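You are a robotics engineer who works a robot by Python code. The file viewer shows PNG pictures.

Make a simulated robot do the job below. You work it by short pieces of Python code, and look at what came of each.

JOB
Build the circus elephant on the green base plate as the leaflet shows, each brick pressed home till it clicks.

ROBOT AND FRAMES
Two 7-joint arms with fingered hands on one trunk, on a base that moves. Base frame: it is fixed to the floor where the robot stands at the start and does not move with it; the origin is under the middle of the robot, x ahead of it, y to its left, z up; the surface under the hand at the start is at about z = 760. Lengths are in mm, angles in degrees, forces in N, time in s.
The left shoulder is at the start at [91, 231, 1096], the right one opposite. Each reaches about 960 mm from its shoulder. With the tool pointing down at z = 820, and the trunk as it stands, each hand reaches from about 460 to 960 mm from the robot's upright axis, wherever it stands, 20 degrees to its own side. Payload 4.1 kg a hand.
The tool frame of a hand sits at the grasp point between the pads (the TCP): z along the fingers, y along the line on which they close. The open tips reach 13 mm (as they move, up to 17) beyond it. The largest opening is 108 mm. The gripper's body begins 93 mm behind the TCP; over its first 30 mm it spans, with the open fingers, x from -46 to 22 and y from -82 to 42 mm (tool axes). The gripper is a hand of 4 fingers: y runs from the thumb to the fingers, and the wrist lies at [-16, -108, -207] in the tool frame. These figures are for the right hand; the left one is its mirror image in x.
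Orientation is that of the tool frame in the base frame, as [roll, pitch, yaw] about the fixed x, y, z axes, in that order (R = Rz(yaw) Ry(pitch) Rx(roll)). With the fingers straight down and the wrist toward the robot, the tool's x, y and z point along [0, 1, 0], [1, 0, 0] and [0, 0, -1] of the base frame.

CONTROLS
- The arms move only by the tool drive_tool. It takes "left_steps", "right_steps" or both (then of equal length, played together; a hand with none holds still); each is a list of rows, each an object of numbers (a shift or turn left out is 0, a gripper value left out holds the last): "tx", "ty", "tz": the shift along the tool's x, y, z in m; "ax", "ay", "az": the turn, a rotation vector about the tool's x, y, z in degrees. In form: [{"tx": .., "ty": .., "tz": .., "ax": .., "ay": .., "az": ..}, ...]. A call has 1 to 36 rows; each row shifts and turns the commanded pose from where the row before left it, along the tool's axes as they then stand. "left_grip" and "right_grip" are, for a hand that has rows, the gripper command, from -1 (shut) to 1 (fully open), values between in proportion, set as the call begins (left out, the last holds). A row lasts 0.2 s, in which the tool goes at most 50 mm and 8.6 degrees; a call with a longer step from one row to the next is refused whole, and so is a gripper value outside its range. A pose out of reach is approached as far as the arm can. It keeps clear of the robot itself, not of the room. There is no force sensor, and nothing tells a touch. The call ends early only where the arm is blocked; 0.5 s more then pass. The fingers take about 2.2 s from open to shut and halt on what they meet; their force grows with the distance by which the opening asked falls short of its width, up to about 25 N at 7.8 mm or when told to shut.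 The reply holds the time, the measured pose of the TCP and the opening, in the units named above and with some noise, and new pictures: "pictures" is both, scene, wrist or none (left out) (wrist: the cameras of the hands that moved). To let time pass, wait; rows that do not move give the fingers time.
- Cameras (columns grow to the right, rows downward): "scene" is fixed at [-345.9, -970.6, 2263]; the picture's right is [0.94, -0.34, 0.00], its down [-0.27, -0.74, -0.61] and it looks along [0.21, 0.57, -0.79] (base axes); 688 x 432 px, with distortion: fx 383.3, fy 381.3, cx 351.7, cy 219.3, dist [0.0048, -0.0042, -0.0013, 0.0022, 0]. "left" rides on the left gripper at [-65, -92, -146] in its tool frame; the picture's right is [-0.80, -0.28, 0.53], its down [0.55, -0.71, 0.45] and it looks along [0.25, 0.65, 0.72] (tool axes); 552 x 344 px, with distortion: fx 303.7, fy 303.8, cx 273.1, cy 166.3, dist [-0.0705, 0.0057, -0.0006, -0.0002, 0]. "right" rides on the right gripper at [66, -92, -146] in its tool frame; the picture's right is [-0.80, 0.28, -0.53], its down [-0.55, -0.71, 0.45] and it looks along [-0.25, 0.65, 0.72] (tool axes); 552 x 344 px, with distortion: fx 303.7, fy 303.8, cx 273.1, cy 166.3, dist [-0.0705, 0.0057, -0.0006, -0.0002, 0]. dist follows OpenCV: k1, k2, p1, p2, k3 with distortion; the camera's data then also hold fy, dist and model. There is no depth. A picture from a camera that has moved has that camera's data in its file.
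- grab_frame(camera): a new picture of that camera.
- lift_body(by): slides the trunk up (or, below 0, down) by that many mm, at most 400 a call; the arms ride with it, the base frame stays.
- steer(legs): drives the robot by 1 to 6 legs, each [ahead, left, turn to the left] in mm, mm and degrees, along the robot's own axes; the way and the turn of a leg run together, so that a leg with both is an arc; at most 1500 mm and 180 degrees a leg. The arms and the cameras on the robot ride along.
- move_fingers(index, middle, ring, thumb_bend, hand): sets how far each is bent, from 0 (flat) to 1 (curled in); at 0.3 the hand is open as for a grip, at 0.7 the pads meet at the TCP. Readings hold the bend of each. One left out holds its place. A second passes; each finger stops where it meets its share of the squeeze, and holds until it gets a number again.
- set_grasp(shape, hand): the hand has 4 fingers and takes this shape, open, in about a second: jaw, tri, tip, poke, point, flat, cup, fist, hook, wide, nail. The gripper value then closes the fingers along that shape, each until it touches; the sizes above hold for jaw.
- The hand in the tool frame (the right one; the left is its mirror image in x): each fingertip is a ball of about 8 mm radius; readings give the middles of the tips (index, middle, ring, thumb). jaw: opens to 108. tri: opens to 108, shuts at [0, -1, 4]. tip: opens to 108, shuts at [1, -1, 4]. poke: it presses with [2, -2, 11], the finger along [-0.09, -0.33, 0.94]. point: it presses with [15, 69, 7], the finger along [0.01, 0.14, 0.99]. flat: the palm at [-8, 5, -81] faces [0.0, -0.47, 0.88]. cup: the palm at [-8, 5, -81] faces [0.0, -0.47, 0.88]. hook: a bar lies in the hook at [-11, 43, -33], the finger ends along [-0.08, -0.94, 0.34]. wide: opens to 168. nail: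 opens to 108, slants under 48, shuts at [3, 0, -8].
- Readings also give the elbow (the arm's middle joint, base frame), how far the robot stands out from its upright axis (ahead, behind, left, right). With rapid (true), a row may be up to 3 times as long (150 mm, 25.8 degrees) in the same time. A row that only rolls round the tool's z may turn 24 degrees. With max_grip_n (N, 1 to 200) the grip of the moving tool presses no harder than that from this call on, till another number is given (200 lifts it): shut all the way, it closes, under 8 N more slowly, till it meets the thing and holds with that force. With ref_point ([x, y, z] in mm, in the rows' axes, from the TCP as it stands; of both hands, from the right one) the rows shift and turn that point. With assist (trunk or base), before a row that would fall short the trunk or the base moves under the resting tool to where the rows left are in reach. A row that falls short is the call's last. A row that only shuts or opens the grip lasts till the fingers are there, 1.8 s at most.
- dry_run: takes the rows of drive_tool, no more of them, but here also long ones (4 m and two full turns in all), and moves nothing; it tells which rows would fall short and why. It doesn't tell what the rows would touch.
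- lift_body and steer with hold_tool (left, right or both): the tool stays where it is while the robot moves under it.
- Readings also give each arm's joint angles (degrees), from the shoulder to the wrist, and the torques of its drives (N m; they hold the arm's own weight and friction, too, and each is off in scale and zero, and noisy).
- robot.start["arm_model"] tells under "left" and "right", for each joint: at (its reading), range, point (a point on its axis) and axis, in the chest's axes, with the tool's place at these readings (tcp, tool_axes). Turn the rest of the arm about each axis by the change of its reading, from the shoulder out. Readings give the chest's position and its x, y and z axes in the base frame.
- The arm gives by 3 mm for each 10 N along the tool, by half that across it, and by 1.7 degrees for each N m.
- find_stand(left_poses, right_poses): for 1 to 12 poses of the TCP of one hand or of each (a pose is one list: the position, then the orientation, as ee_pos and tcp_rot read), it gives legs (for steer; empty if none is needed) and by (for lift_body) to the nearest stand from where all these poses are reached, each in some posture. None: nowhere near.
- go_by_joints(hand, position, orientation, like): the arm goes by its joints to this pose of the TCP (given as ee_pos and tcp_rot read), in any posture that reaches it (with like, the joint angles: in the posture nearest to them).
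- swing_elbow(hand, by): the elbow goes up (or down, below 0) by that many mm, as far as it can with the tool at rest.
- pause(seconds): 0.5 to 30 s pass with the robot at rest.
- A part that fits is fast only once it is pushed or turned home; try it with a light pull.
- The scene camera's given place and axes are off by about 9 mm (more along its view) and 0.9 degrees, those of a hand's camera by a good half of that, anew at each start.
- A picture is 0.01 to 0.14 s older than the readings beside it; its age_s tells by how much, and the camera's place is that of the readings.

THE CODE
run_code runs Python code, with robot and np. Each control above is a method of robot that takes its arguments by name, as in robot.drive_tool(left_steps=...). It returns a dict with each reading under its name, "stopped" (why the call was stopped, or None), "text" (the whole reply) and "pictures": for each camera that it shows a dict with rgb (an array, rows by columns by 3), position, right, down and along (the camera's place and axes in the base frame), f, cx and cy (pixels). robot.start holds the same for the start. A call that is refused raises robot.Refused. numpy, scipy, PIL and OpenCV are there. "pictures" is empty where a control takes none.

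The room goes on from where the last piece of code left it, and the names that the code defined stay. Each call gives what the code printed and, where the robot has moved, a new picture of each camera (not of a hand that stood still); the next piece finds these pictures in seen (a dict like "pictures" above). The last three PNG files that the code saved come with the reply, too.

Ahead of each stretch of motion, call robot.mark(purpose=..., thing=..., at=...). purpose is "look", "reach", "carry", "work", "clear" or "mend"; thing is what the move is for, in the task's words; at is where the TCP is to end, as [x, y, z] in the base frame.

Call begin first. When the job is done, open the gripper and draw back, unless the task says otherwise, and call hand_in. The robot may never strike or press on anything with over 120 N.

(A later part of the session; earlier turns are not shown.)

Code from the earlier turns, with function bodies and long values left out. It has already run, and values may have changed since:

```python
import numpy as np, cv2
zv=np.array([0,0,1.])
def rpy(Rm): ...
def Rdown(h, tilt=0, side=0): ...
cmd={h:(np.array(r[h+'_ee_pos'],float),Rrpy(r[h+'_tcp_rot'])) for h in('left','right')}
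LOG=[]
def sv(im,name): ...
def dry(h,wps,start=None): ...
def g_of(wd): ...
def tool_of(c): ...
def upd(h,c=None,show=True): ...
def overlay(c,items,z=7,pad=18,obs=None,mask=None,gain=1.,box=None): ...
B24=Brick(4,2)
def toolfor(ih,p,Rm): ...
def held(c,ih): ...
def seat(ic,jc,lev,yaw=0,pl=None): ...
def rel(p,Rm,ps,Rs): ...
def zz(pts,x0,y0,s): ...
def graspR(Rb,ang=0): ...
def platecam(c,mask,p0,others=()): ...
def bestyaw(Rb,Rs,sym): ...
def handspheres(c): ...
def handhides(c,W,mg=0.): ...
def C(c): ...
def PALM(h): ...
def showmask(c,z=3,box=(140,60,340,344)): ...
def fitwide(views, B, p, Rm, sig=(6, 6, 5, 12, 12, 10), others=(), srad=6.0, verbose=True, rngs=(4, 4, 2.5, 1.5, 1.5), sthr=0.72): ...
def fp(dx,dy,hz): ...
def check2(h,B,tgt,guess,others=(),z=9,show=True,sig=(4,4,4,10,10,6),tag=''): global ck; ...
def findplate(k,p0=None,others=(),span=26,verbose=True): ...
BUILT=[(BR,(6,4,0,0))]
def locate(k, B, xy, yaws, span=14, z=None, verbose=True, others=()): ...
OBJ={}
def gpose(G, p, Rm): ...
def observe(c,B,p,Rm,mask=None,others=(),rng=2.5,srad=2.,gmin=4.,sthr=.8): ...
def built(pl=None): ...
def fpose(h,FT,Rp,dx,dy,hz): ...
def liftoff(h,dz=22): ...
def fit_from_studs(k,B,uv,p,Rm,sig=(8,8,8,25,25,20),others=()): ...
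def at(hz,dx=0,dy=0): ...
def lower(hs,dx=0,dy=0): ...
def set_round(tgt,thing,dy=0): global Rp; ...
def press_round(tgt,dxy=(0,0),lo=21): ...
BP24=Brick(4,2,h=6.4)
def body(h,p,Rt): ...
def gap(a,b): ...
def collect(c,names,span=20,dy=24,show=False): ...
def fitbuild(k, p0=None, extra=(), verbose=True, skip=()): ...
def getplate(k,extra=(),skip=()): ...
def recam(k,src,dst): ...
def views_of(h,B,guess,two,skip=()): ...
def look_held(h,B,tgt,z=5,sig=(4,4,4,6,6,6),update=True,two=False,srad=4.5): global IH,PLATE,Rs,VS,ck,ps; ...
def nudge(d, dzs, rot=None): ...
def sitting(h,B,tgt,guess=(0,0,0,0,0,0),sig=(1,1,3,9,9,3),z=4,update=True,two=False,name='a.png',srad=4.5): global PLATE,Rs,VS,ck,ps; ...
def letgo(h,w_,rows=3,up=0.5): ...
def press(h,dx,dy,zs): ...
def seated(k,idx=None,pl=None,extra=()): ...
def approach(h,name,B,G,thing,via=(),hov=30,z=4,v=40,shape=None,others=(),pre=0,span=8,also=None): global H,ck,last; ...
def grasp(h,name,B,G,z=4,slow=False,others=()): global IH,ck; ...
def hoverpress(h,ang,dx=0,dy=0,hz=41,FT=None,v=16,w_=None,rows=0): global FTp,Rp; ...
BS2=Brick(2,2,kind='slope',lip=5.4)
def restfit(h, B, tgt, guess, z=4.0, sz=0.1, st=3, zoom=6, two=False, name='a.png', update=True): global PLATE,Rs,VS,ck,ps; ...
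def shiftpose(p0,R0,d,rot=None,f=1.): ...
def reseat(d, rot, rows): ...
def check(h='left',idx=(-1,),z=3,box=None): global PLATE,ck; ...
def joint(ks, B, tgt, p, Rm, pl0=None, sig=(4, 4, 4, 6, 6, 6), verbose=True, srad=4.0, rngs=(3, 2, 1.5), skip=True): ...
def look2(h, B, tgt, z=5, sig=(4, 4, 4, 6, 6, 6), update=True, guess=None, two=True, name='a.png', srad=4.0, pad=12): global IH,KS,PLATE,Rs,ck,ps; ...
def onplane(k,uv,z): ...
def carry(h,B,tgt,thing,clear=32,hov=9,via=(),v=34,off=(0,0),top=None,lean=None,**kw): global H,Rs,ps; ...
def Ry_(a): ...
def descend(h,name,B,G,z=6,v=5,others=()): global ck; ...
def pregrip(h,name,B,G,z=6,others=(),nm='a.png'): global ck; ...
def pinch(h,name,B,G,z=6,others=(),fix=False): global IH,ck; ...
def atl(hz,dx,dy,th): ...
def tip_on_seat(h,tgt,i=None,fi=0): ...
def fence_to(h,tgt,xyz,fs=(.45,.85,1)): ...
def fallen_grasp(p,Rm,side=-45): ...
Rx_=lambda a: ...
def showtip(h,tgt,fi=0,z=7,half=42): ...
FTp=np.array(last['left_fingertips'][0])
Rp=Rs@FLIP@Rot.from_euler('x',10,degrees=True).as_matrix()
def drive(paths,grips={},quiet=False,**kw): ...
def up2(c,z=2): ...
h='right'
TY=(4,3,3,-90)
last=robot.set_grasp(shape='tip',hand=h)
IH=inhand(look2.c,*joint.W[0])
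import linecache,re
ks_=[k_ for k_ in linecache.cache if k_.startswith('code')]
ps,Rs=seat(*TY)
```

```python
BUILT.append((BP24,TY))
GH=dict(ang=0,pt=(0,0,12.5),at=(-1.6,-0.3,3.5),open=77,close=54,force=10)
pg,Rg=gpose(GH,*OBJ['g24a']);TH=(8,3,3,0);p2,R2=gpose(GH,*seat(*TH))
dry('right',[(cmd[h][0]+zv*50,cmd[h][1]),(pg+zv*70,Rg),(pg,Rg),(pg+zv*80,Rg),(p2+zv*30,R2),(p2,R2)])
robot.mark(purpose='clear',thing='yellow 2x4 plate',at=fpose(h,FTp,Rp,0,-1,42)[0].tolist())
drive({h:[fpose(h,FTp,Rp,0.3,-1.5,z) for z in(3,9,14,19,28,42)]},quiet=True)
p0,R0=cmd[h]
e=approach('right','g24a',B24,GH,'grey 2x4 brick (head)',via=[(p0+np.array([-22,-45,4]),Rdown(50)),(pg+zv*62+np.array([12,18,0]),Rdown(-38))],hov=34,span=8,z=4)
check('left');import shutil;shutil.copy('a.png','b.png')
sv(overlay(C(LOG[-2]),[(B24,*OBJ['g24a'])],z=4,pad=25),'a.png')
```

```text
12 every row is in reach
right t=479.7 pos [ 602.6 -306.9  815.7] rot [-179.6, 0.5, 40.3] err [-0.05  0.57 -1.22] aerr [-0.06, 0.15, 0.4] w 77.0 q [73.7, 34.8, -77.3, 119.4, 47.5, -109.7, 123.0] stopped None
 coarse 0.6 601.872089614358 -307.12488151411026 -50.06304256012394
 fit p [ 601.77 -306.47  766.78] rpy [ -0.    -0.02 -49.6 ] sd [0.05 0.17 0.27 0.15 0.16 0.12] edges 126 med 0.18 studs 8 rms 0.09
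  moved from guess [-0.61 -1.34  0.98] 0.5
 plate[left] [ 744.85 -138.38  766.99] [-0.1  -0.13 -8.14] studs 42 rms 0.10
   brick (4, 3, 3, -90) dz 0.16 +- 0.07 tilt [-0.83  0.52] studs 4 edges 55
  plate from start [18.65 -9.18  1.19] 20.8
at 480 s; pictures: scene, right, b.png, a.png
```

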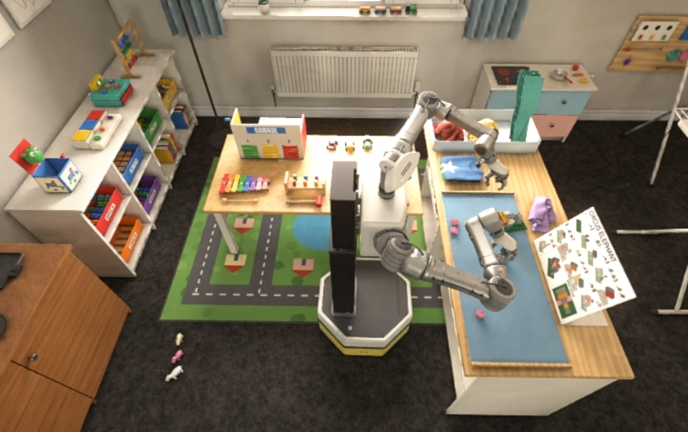

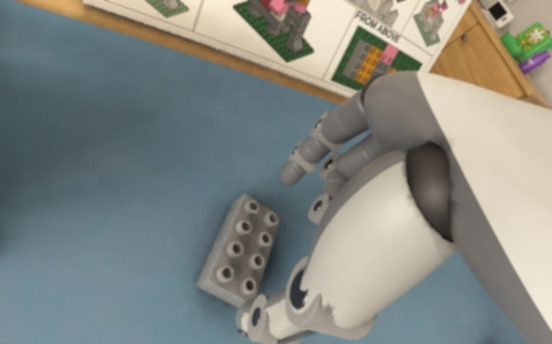

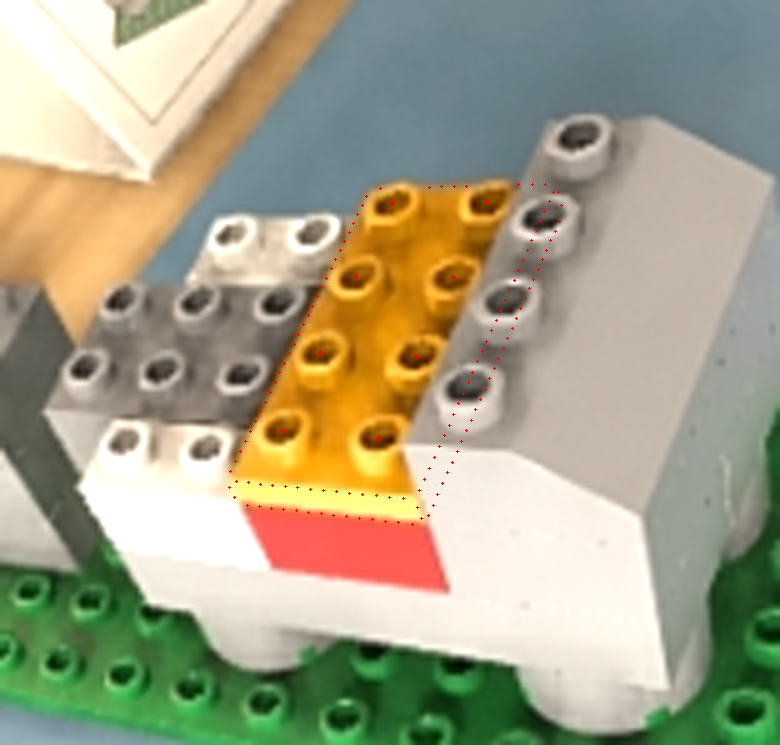

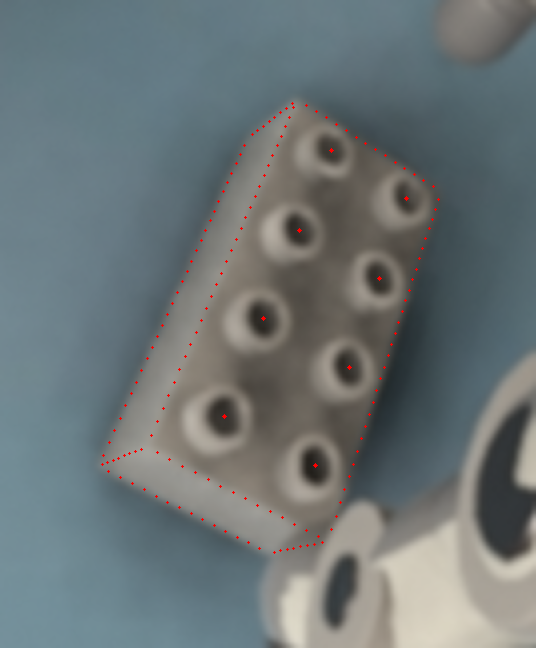

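```python
GH['pt']=(0,0,13.3)
grasp('right','g24a',B24,GH,z=4)
pt,Rt=tool_of(LOG[-1]);p,Rm=held(LOG[-1],IH);ft=np.array(last['right_fingertips']);print(((ft@Rt.T+pt-p)@Rm).round(1))
```

```text
right t=481.2 pos [ 605.2 -307.   784.3] rot [180.0, -0.5, 40.1] err [ 1.1  -0.55  1.01] aerr [0.25, -0.12, 0.04] w 77.0 q [77.5, 35.7, -86.3, 118.8, 47.5, -102.4, 128.6] stopped None
 grip right 482.7 w 60.3 [[-0.3, 35.0, 4.6], [-8.7, -4.5, -58.3], [-27.0, -6.9, -66.5], [-4.2, -38.6, 3.1]] None
 fit p [ 603.26 -307.22  766.09] rpy [  0.43  -0.   -49.59] sd [0.07 0.26 0.31 0.25 0.28 0.14] edges 89 med 0.17 studs 7 rms 0.14
  in hand [-2.08  0.36 16.9 ] [-179.9    -0.16   89.81] brick moved [ 1.5  -0.76 -0.69] [ 0.29 -0.32  0.02]
[[ 34.6   1.7  12.4]
 [ -5.1  -6.5  75.2]
 [ -7.6 -24.7  83.4]
 [-39.   -2.   13.7]]
at 483 s; pictures: scene, right, b.png
```

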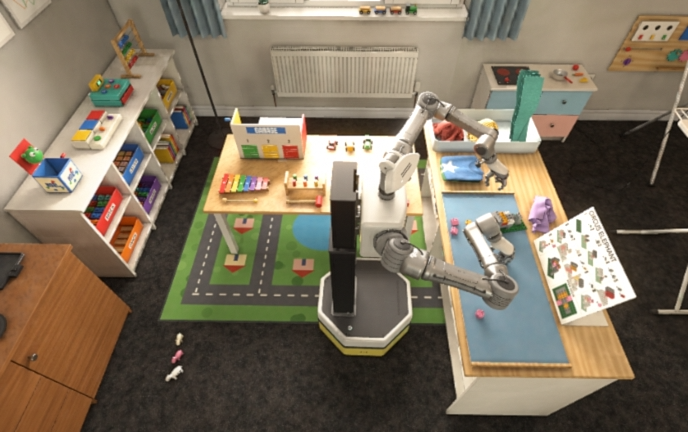

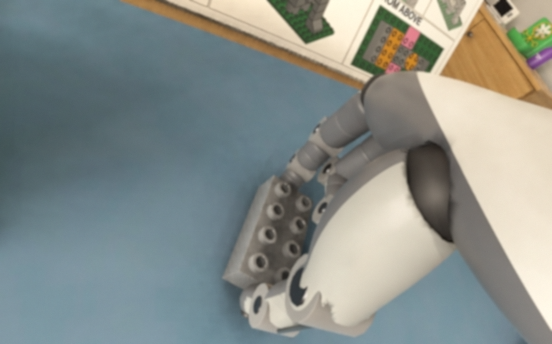

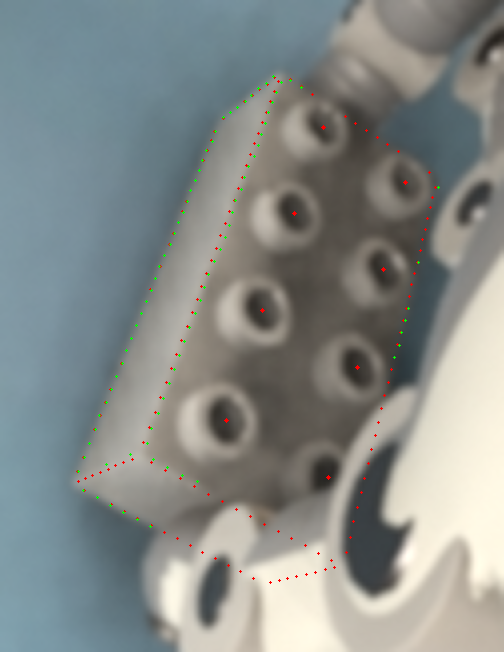

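```python
ps,Rs=seat(*TH);pt,Rt=toolfor(IH,ps+zv*9,Rs)
d=carry('right',B24,TH,'grey 2x4 brick (head)',clear=30,hov=9,top=14,via=[(np.array([725,-225,pt[2]+14]),Rdown(-16))],z=4)
```

```text
right t=485.8 pos [ 777.  -140.7  856.3] rot [179.9, 0.2, 81.8] err [ 0.48  0.7  -0.66] aerr [0.04, 0.1, 0.29] w 61.3 q [90.1, 15.2, -83.7, 82.2, 53.3, -70.8, 81.6] stopped None
 plate[right] [ 745.35 -138.14  765.95] [ 0.12  0.05 -7.25] studs 17 rms 0.12
 plate[left] [ 744.87 -138.35  766.94] [-0.11 -0.19 -8.14] studs 31 rms 0.10
  joint: sd [0.19 0.14 0.19 0.2  0.2  0.12] studs [7, 6] edges [93, 99] rms 0.18
  off seat [-0.03 -0.02  8.57] turn [-0.11 -0.19  0.53]
  in hand [-1.15  0.42 16.7 ] [-179.71   -0.13   88.67]
  tips on seat [[36.0, 2.0, 22.0], [-38.6, -2.4, 22.5]] w 61.3 give [ 0.51 -0.5  -1.82]
at 486 s; pictures: scene, right, a.png
```

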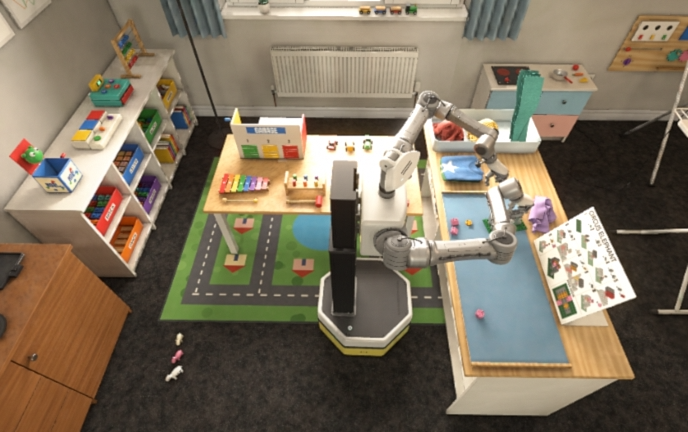

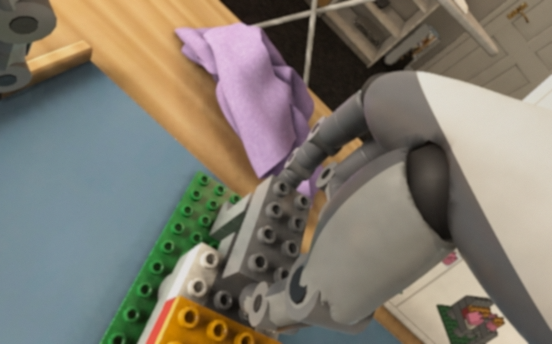

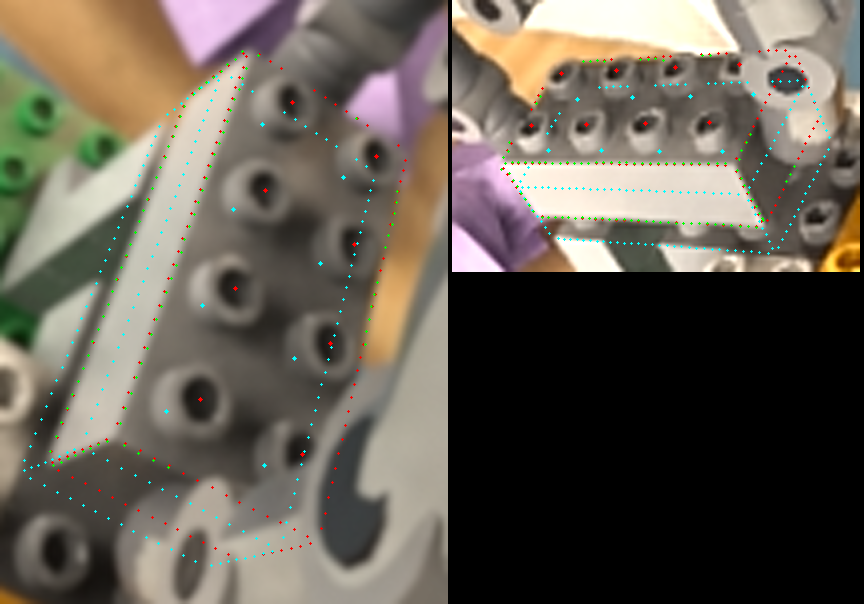

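```python
reseat(d[0],(0,0,0.5),[(1,-2.5),(1,-4.5),(1,-6.3)])
d=look2('right',B24,TH,z=4,update=False)
```

```text
right t=486.9 pos [ 776.  -140.7  851.3] rot [179.7, 0.0, 81.3] err [-0.57  0.68  0.64] aerr [0.21, -0.13, 0.29] w 59.8 q [89.6, 15.0, -84.0, 82.2, 52.5, -70.9, 82.3] stopped None
 plate[right] [ 745.85 -136.21  766.62] [ 0.19  0.07 -7.29] studs 17 rms 0.15
 plate[left] [ 744.92 -138.39  766.84] [-0.09 -0.17 -8.17] studs 31 rms 0.10
  joint: sd [0.18 0.14 0.19 0.2  0.18 0.11] studs [8, 7] edges [95, 93] rms 0.29
  off seat [-0.49 -0.71  3.69] turn [-0.12 -0.05 -0.83]
  in hand [-1.78  0.8  16.59] [-179.75   -0.39   89.56]
  tips on seat [[34.2, -0.0, 15.4], [-39.4, -2.2, 17.4]] w 59.8 give [-0.33  1.8   1.72]
at 487 s; pictures: scene, right, a.png
```

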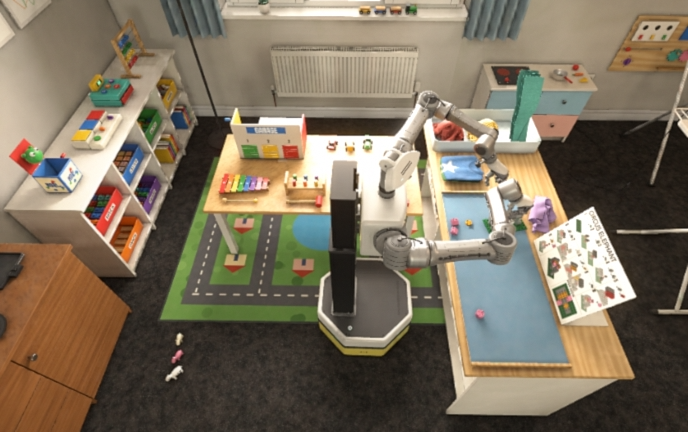

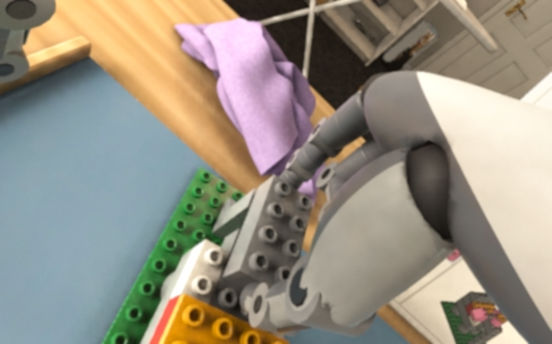

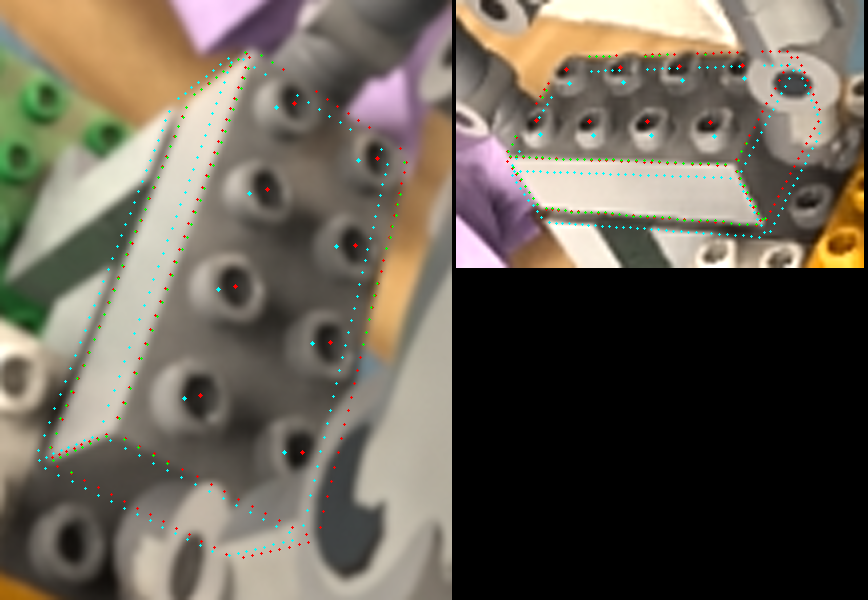

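```python
reseat((-0.45,-0.55),(0,0,-0.4),[(.5,1.6),(1,1.6),(1,0.5),(1,-0.3)])
d=look2('right',B24,TH,z=5,update=False)
```

```text
right t=488.2 pos [ 777.2 -141.5  850.7] rot [179.8, 0.0, 81.4] err [ 0.13 -0.6   0.34] aerr [0.23, -0.03, -0.01] w 60.3 q [89.6, 14.9, -83.9, 81.8, 52.6, -70.7, 82.0] stopped None
 plate[right] [ 745.45 -138.11  767.36] [ 0.12 -0.   -7.23] studs 17 rms 0.18
 plate[left] [ 744.82 -138.47  767.  ] [-0.11 -0.18 -8.16] studs 31 rms 0.11
  joint: sd [0.2  0.15 0.21 0.21 0.23 0.13] studs [8, 2] edges [95, 94] rms 0.41
  off seat [ 0.53 -0.74  2.93] turn [-0.65  0.36 -0.24]
  in hand [-1.9   0.55 16.41] [179.56  -0.71  88.97]
  tips on seat [[35.5, 0.0, 14.4], [-38.2, -2.1, 16.5]] w 60.3 give [-0.01 -0.4   2.07]
at 488 s; pictures: scene, a.png
```

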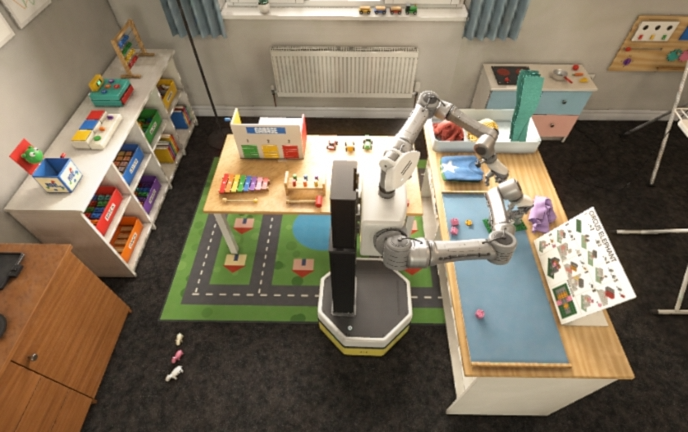

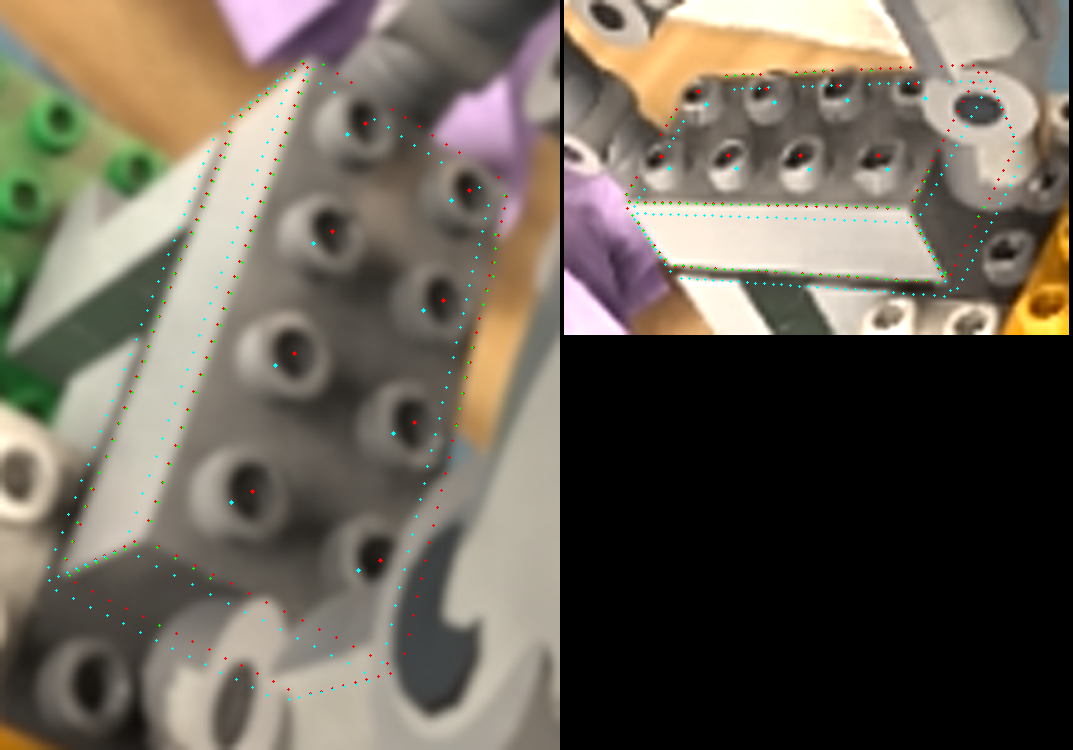

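```python
d=look2('right',B24,TH,z=5,update=False,guess=(0,0,3.2,0,0,0))
d=look2('right',B24,TH,z=5,update=False,guess=(0,0.5,3.2,0,0,0),name='b.png')
```

```text
 plate[right] [ 745.42 -138.09  767.41] [ 0.14  0.   -7.24] studs 16 rms 0.15
 plate[left] [ 744.82 -138.47  767.  ] [-0.11 -0.18 -8.16] studs 31 rms 0.11
  joint: sd [0.2  0.15 0.21 0.22 0.23 0.13] studs [8, 2] edges [95, 94] rms 0.43
  off seat [ 0.46 -0.7   2.96] turn [-0.68  0.42 -0.26]
  tips on seat [[35.5, 0.0, 14.4], [-38.1, -2.1, 16.5]] w 60.3 give [-0.01 -0.4   2.07]
 plate[right] [ 745.45 -138.12  767.35] [ 0.12 -0.   -7.23] studs 17 rms 0.18
 plate[left] [ 744.82 -138.47  767.  ] [-0.11 -0.18 -8.16] studs 31 rms 0.11
  joint: sd [0.19 0.15 0.2  0.21 0.21 0.13] studs [8, 3] edges [95, 94] rms 0.39
  off seat [ 0.57 -0.77  2.89] turn [-0.7   0.37 -0.28]
  tips on seat [[35.5, 0.0, 14.5], [-38.2, -2.1, 16.6]] w 60.3 give [-0.01 -0.4   2.07]
at 488 s; pictures: a.png, b.png
```

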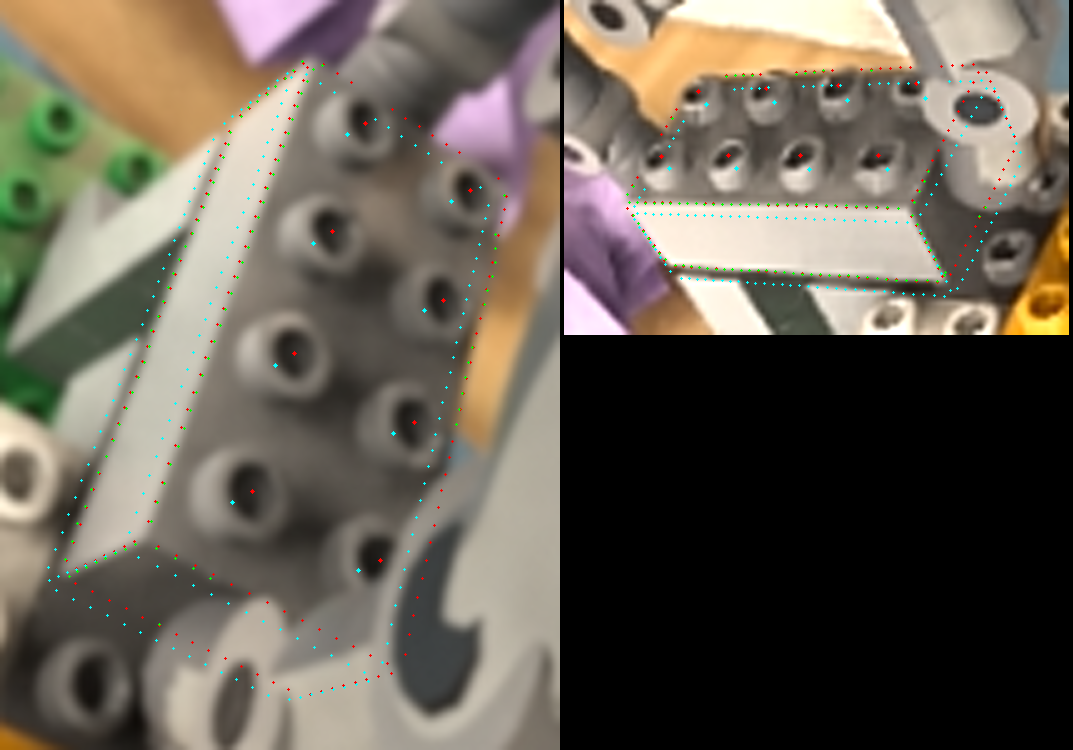

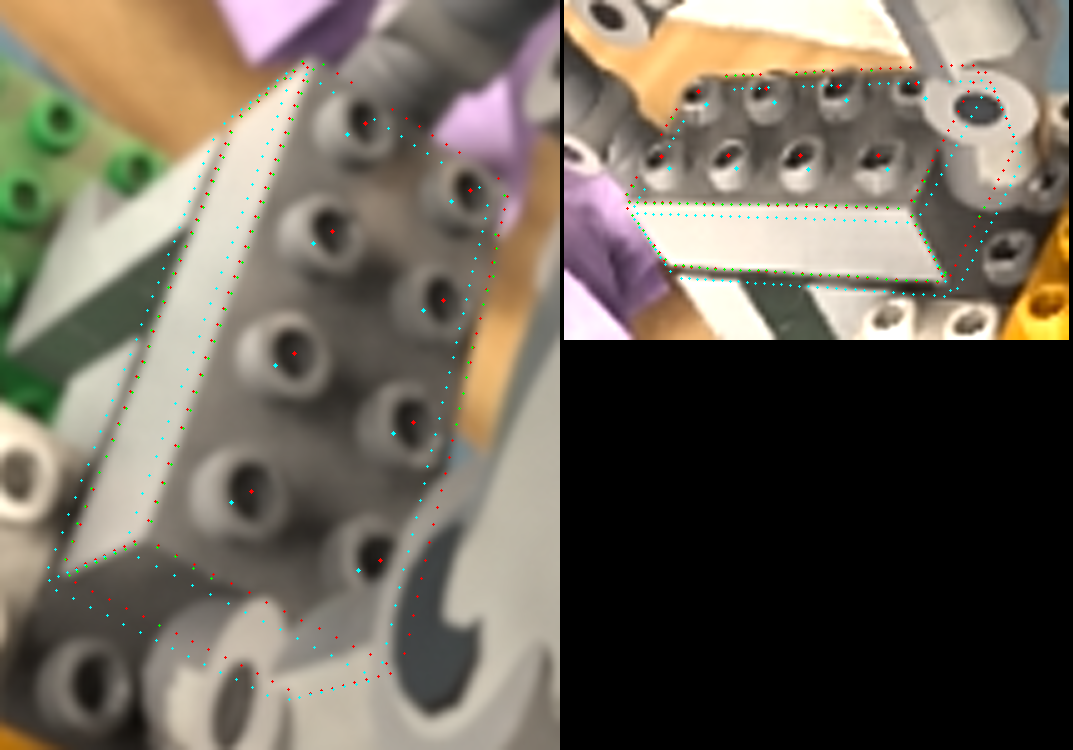

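```python
upd('right',look2.c,False);PLATE=joint.P[0];ps,Rs=seat(*TH)
letgo('right',71,rows=3,up=1.0)
robot.mark(purpose='work',thing='grey 2x4 brick (head): press home',at=(ps+zv*31).tolist())
hoverpress('right',0,dx=0,dy=0,hz=38.5,FT=(-0.3,-0.7,3.6),w_=16,rows=8,v=10)
d=look2('right',B24,TH,guess=(0,0,3.3,0,0,0),z=5,pad=14)
print(last['right_fingertips'])
```

```text
right t=492.0 pos [ 777.7 -142.5  871.6] rot [-180.0, 0.0, 82.5] err [-0.02 -0.54 -1.48] aerr [-0.01, -0.14, -0.18] w 22.4 q [90.8, 15.8, -82.2, 82.4, 54.4, -71.3, 79.8] stopped None
 plate[right] [ 745.72 -136.59  765.86] [ 0.12  0.14 -7.36] studs 18 rms 0.11
 plate[left] [ 744.8  -138.43  767.01] [-0.11 -0.16 -8.15] studs 34 rms 0.10
  joint: sd [0.15 0.13 0.18 0.23 0.2  0.12] studs [5, 3] edges [115, 120] rms 0.22
  off seat [ 0.24 -0.61  3.19] turn [-0.88  0.57 -0.15]
  tips on seat [[18.5, 0.4, 37.5], [-18.5, -0.2, 37.5]] w 22.4 give [ 0.27  1.54 -2.66]
[[0.0, 18.0, 3.4], [-9.1, -4.4, -50.8], [-26.5, -7.0, -59.6], [-0.6, -19.0, 3.2]]
at 492 s; pictures: scene, right, a.png
```

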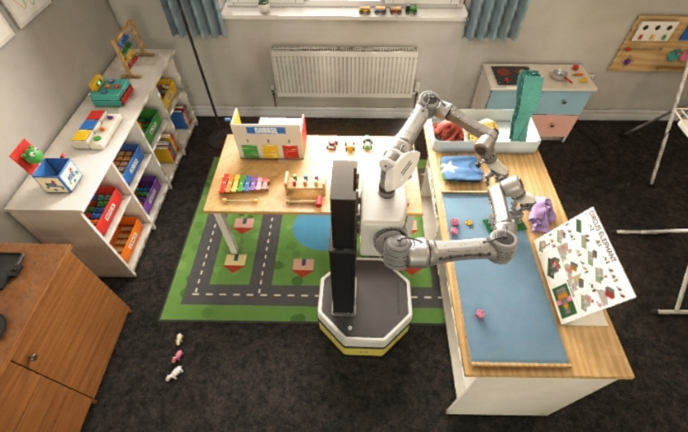

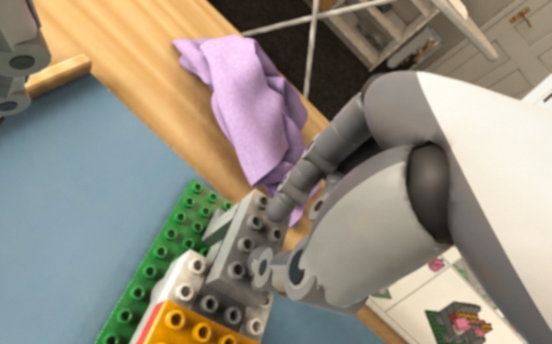

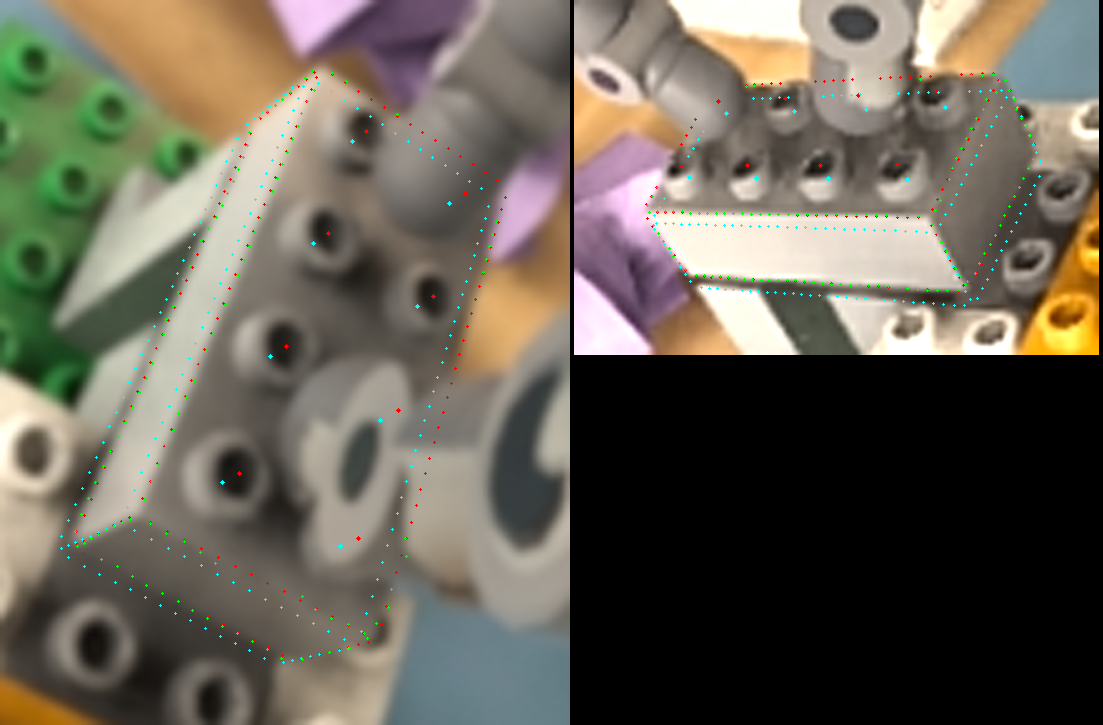

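```python
press('right',0,0.3,[37,35,32.5,30,27,23,19,15,13,13])
d=look2('right',B24,TH,guess=(0,0,0.3,0,0,0),z=5,pad=14,update=False,sig=(1,1,3,4,4,2))
print(last['right_fingertips'])
```

```text
right t=494.7 pos [ 777.4 -142.7  863.8] rot [-179.9, -0.4, 83.0] err [-0.48 -0.94 14.94] aerr [0.24, -0.19, 0.11] w 18.4 q [90.7, 15.5, -83.0, 81.3, 55.0, -69.8, 79.1] stopped None
 plate[right] [ 745.4  -136.94  767.45] [ 0.23 -0.01 -7.38] studs 18 rms 0.10
 plate[left] [ 743.22 -139.29  767.18] [-0.28 -0.07 -8.14] studs 33 rms 0.13
  joint: sd [0.15 0.13 0.19 0.29 0.21 0.14] studs [5, 3] edges [92, 101] rms 0.22
  off seat [ 0.27 -0.4  -0.25] turn [ 0.11 -0.18  0.05]
  tips on seat [[10.2, 1.1, 30.0], [-6.7, 0.3, 34.7]] w 18.4 give [-0.54 -1.46 18.29]
[[1.2, 9.4, 3.3], [-8.4, -3.7, -53.0], [-26.9, -8.1, -61.7], [0.6, -7.5, -1.4]]
at 495 s; pictures: scene, right, a.png
```

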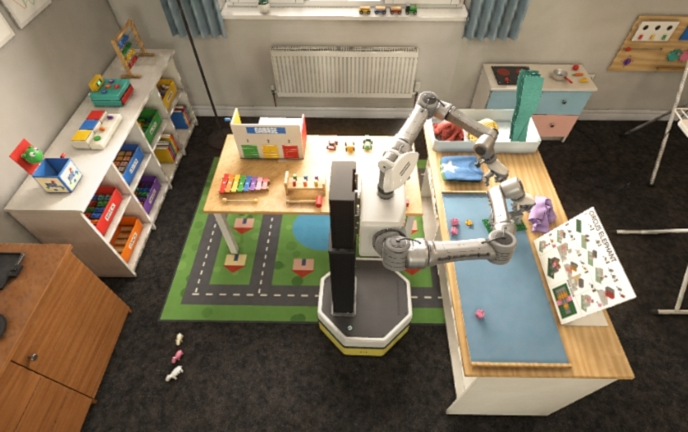

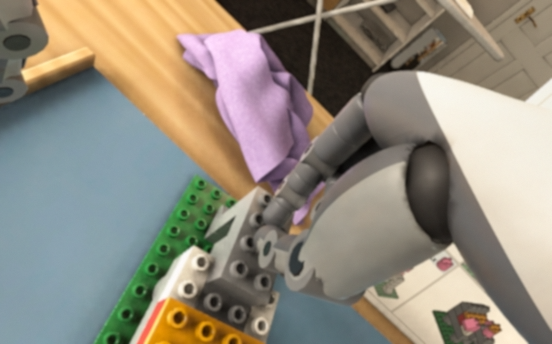

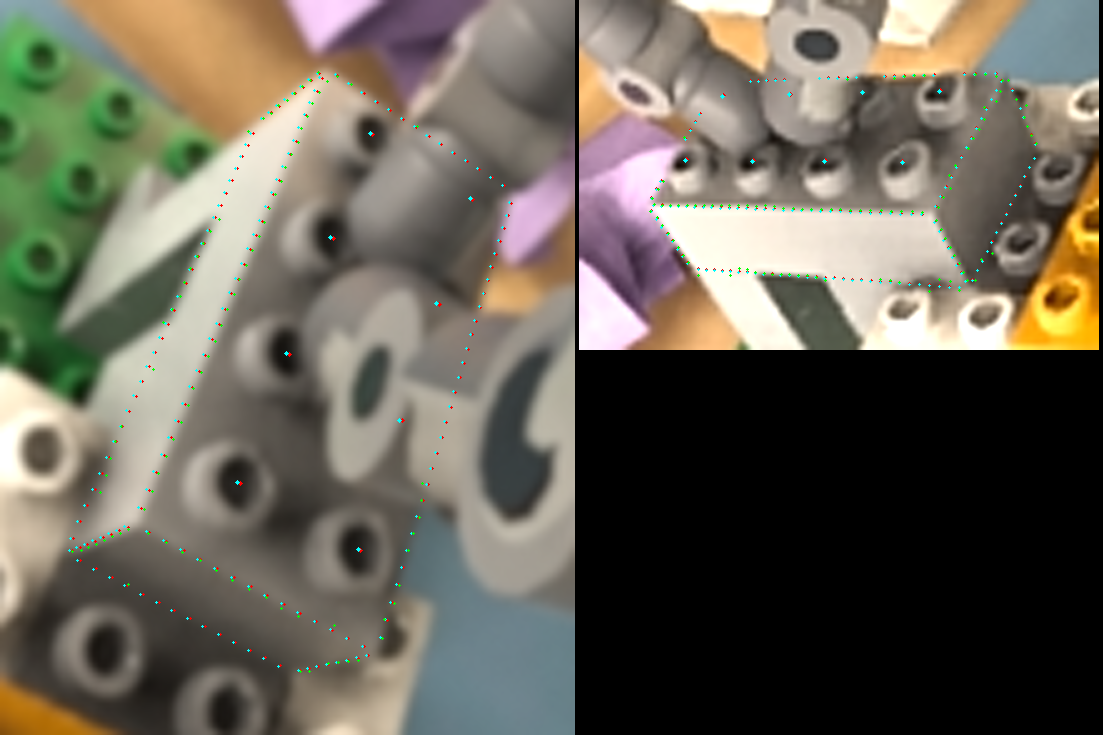

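```python
BUILT.append((B24,TH))
robot.mark(purpose='clear',thing='grey 2x4 brick (head)',at=fpose(h,FTp,Rp,0,0,48)[0].tolist())
drive({h:[fpose(h,FTp,Rp,0,0.3,z) for z in(18,23,28,32,38,48)]},quiet=True)
check('left')
TEL=(6,5,3,90);TER=(6,1,3,-90)
GEL=dict(ang=-90,pt=(-5,0,18.3),at=(-0.7,-0.7,3.0),open=44,close=22,force=8);GER=dict(GEL,ang=90)
pe,Re=gpose(GEL,*seat(*TEL));print(pe,rpy(Re))
pg,Rg=gpose(GEL,*OBJ['pkB']);print(pg,rpy(Rg))
p0,R0=cmd['right']
t=dry('right',[((p0+pg)/2*[1,1,0]+[0,0,880],Rdown(80)),(pg+zv*45,Rg),(pg,Rg),(pg+zv*60,Rg),((pe+pg)/2*[1,1,0]+[0,0,885],Rdown(80)),(pe+zv*30,Re),(pe,Re)]);print(t)
```

```text
plate[left] [ 742.89 -136.93  766.27] [-0.24 -0.07 -7.82] studs 40 rms 0.10
   brick (8, 3, 3, 0) dz -0.06 +- 0.06 tilt [0.56 0.1 ] studs 8 edges 114
  plate from start [16.69 -7.73  0.47] 18.4
[ 747.29 -109.22  851.45] [179.93   0.24  82.18]
[515.69 -44.25 787.06] [179.93  -0.02 -98.65]
20 every row is in reach
every row is in reach
right fingertips at the last pose, as now bent (base frame): [[762.0, -111.0, 846.0], [742.0, -117.0, 901.0], [735.0, -134.0, 910.0], [730.0, -107.0, 847.0]]
at 497 s; pictures: scene, right, a.png
```

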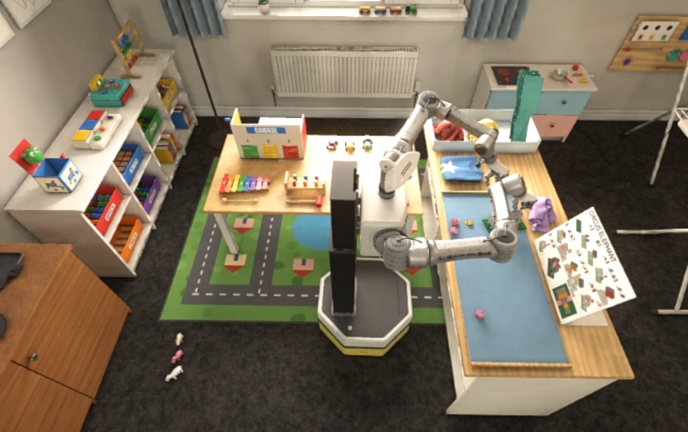

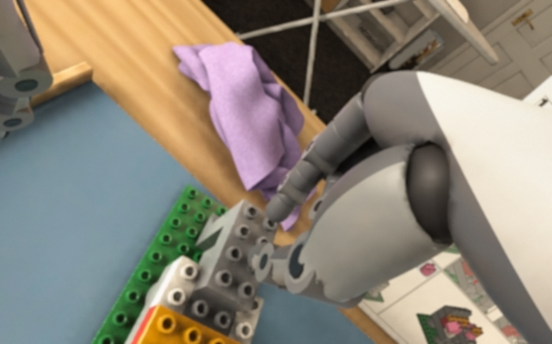

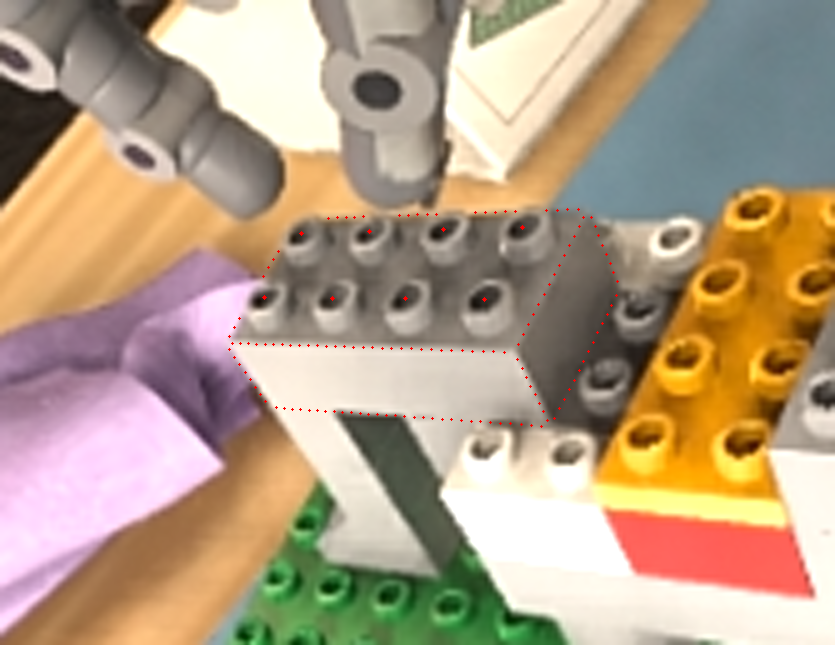

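```python
p0,R0=cmd['right']
e=approach('right','pkB',BS2,GEL,'pink 2x2 slope (left ear)',via=[(np.array([700,-135,890.]),Rdown(45)),(np.array([590,-100,870.]),Rdown(115)),(pg+zv*55+np.array([12,-10,0]),Rdown(162))],hov=36,span=8,z=5,others=[(BS2,*OBJ['pkA'])])
print(last['right_elbow'],last['right_fingertips'])
```

```text
right t=502.5 pos [513.  -47.  823.5] rot [179.8, 0.0, -98.5] err [-2.19 -1.31 -1.96] aerr [-0.09, -0.15, 0.07] w 43.0 q [86.9, 5.2, -69.8, 84.2, 120.4, -97.7, -94.1] stopped None
 coarse 0.64 514.7068942270018 -50.60796196182984 -96.65434164651604
 fit p [514.61 -51.05 766.49] rpy [ -0.06  -0.01 -98.7 ] sd [0.19 0.19 0.44 0.19 0.18 0.31] edges 96 med 0.16 studs 2 rms 0.08
  moved from guess [-1.1  -2.44  0.74] -0.0
[451.7, -331.3, 1053.9] [[0.8, 28.7, 3.5], [-8.9, -4.4, -50.9], [-27.6, -8.5, -60.3], [-2.1, -30.3, 3.0]]
at 502 s; pictures: scene, right, a.png
```

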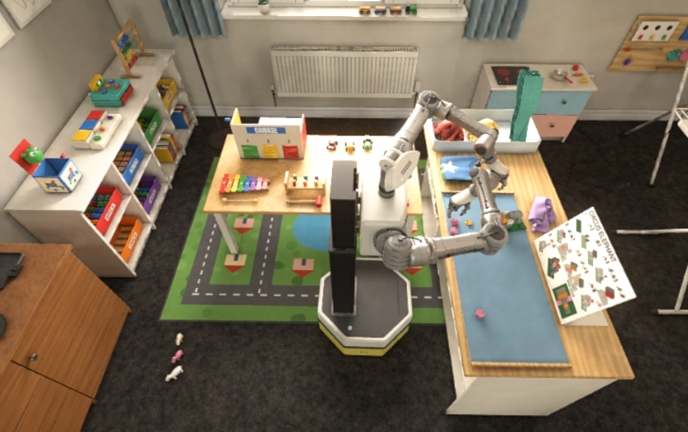

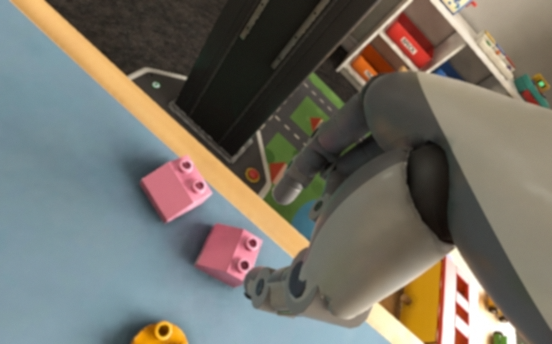

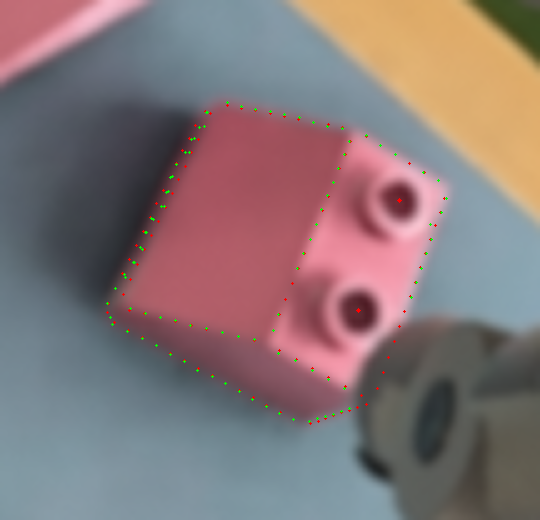

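```python
e=descend('right','pkB',BS2,GEL,z=7,v=9,others=[(BS2,*OBJ['pkA'])])
```

```text
right t=504.1 pos [517.2 -48.3 787.9] rot [180.0, 0.0, -98.9] err [-0.71 -1.17 -1.88] aerr [0.08, -0.0, 0.17] w 43.0 q [84.0, 4.1, -72.0, 82.6, 116.9, -96.4, -95.8] stopped None
 fit p [517.04 -50.33 766.43] rpy [ -0.01  -0.06 -99.04] sd [0.2  0.19 0.37 0.22 0.22 0.3 ] edges 81 med 0.09 studs 2 rms 0.09
  tips on brick [[-3.7, -28.6, 18.2], [-6.8, 30.3, 18.6]]
  tool off [-0.29  0.75  0.33] [-0.07 -0.08 -0.18]
at 504 s; pictures: scene, right, a.png
```

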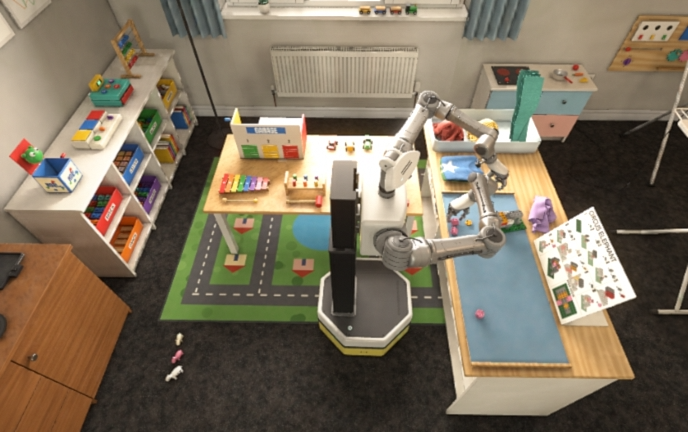

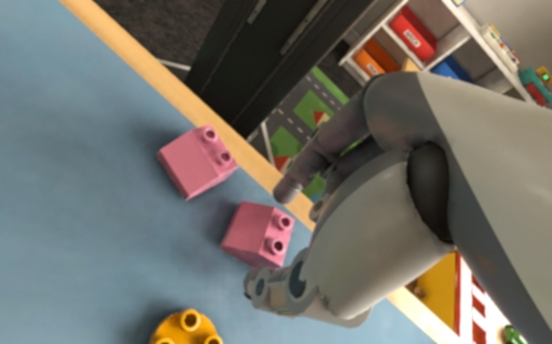

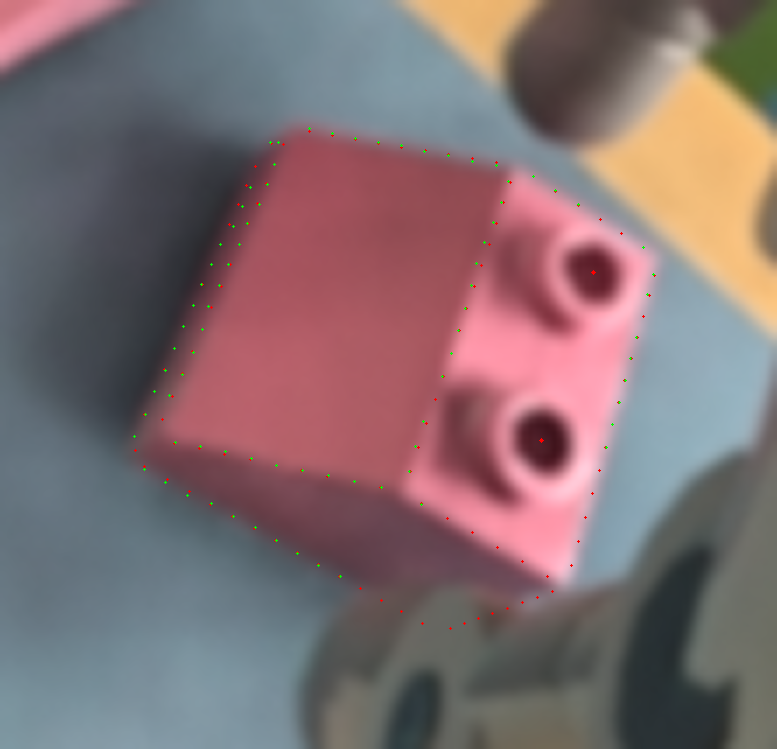

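```python
GEL['pt']=(-5,0,17.8);GER['pt']=(-5,0,17.8);GEL['force']=GER['force']=10
pinch('right','pkB',BS2,GEL,z=7,others=[(BS2,*OBJ['pkA'])],fix=True)
```

```text
grip right 506.0 w 26.9 [[-0.7, 20.4, 4.3], [-8.8, -4.0, -58.0], [-26.9, -7.8, -65.8], [-1.5, -22.5, 3.3]] None
 fit p [515.25 -49.21 766.98] rpy [ -0.23   0.21 -98.93] sd [0.29 0.24 0.48 0.69 0.71 0.43] edges 68 med 0.11 studs 1 rms 0.03
  in hand [ 4.56 -0.33 21.  ] [179.76  -0.14   0.11] brick moved [-1.79  1.12  0.55] [0.31 0.17 0.1 ]
  tips on brick [[-5.3, -20.8, 16.6], [-6.1, 22.1, 17.8]]
at 506 s; pictures: scene, right, b.png
```

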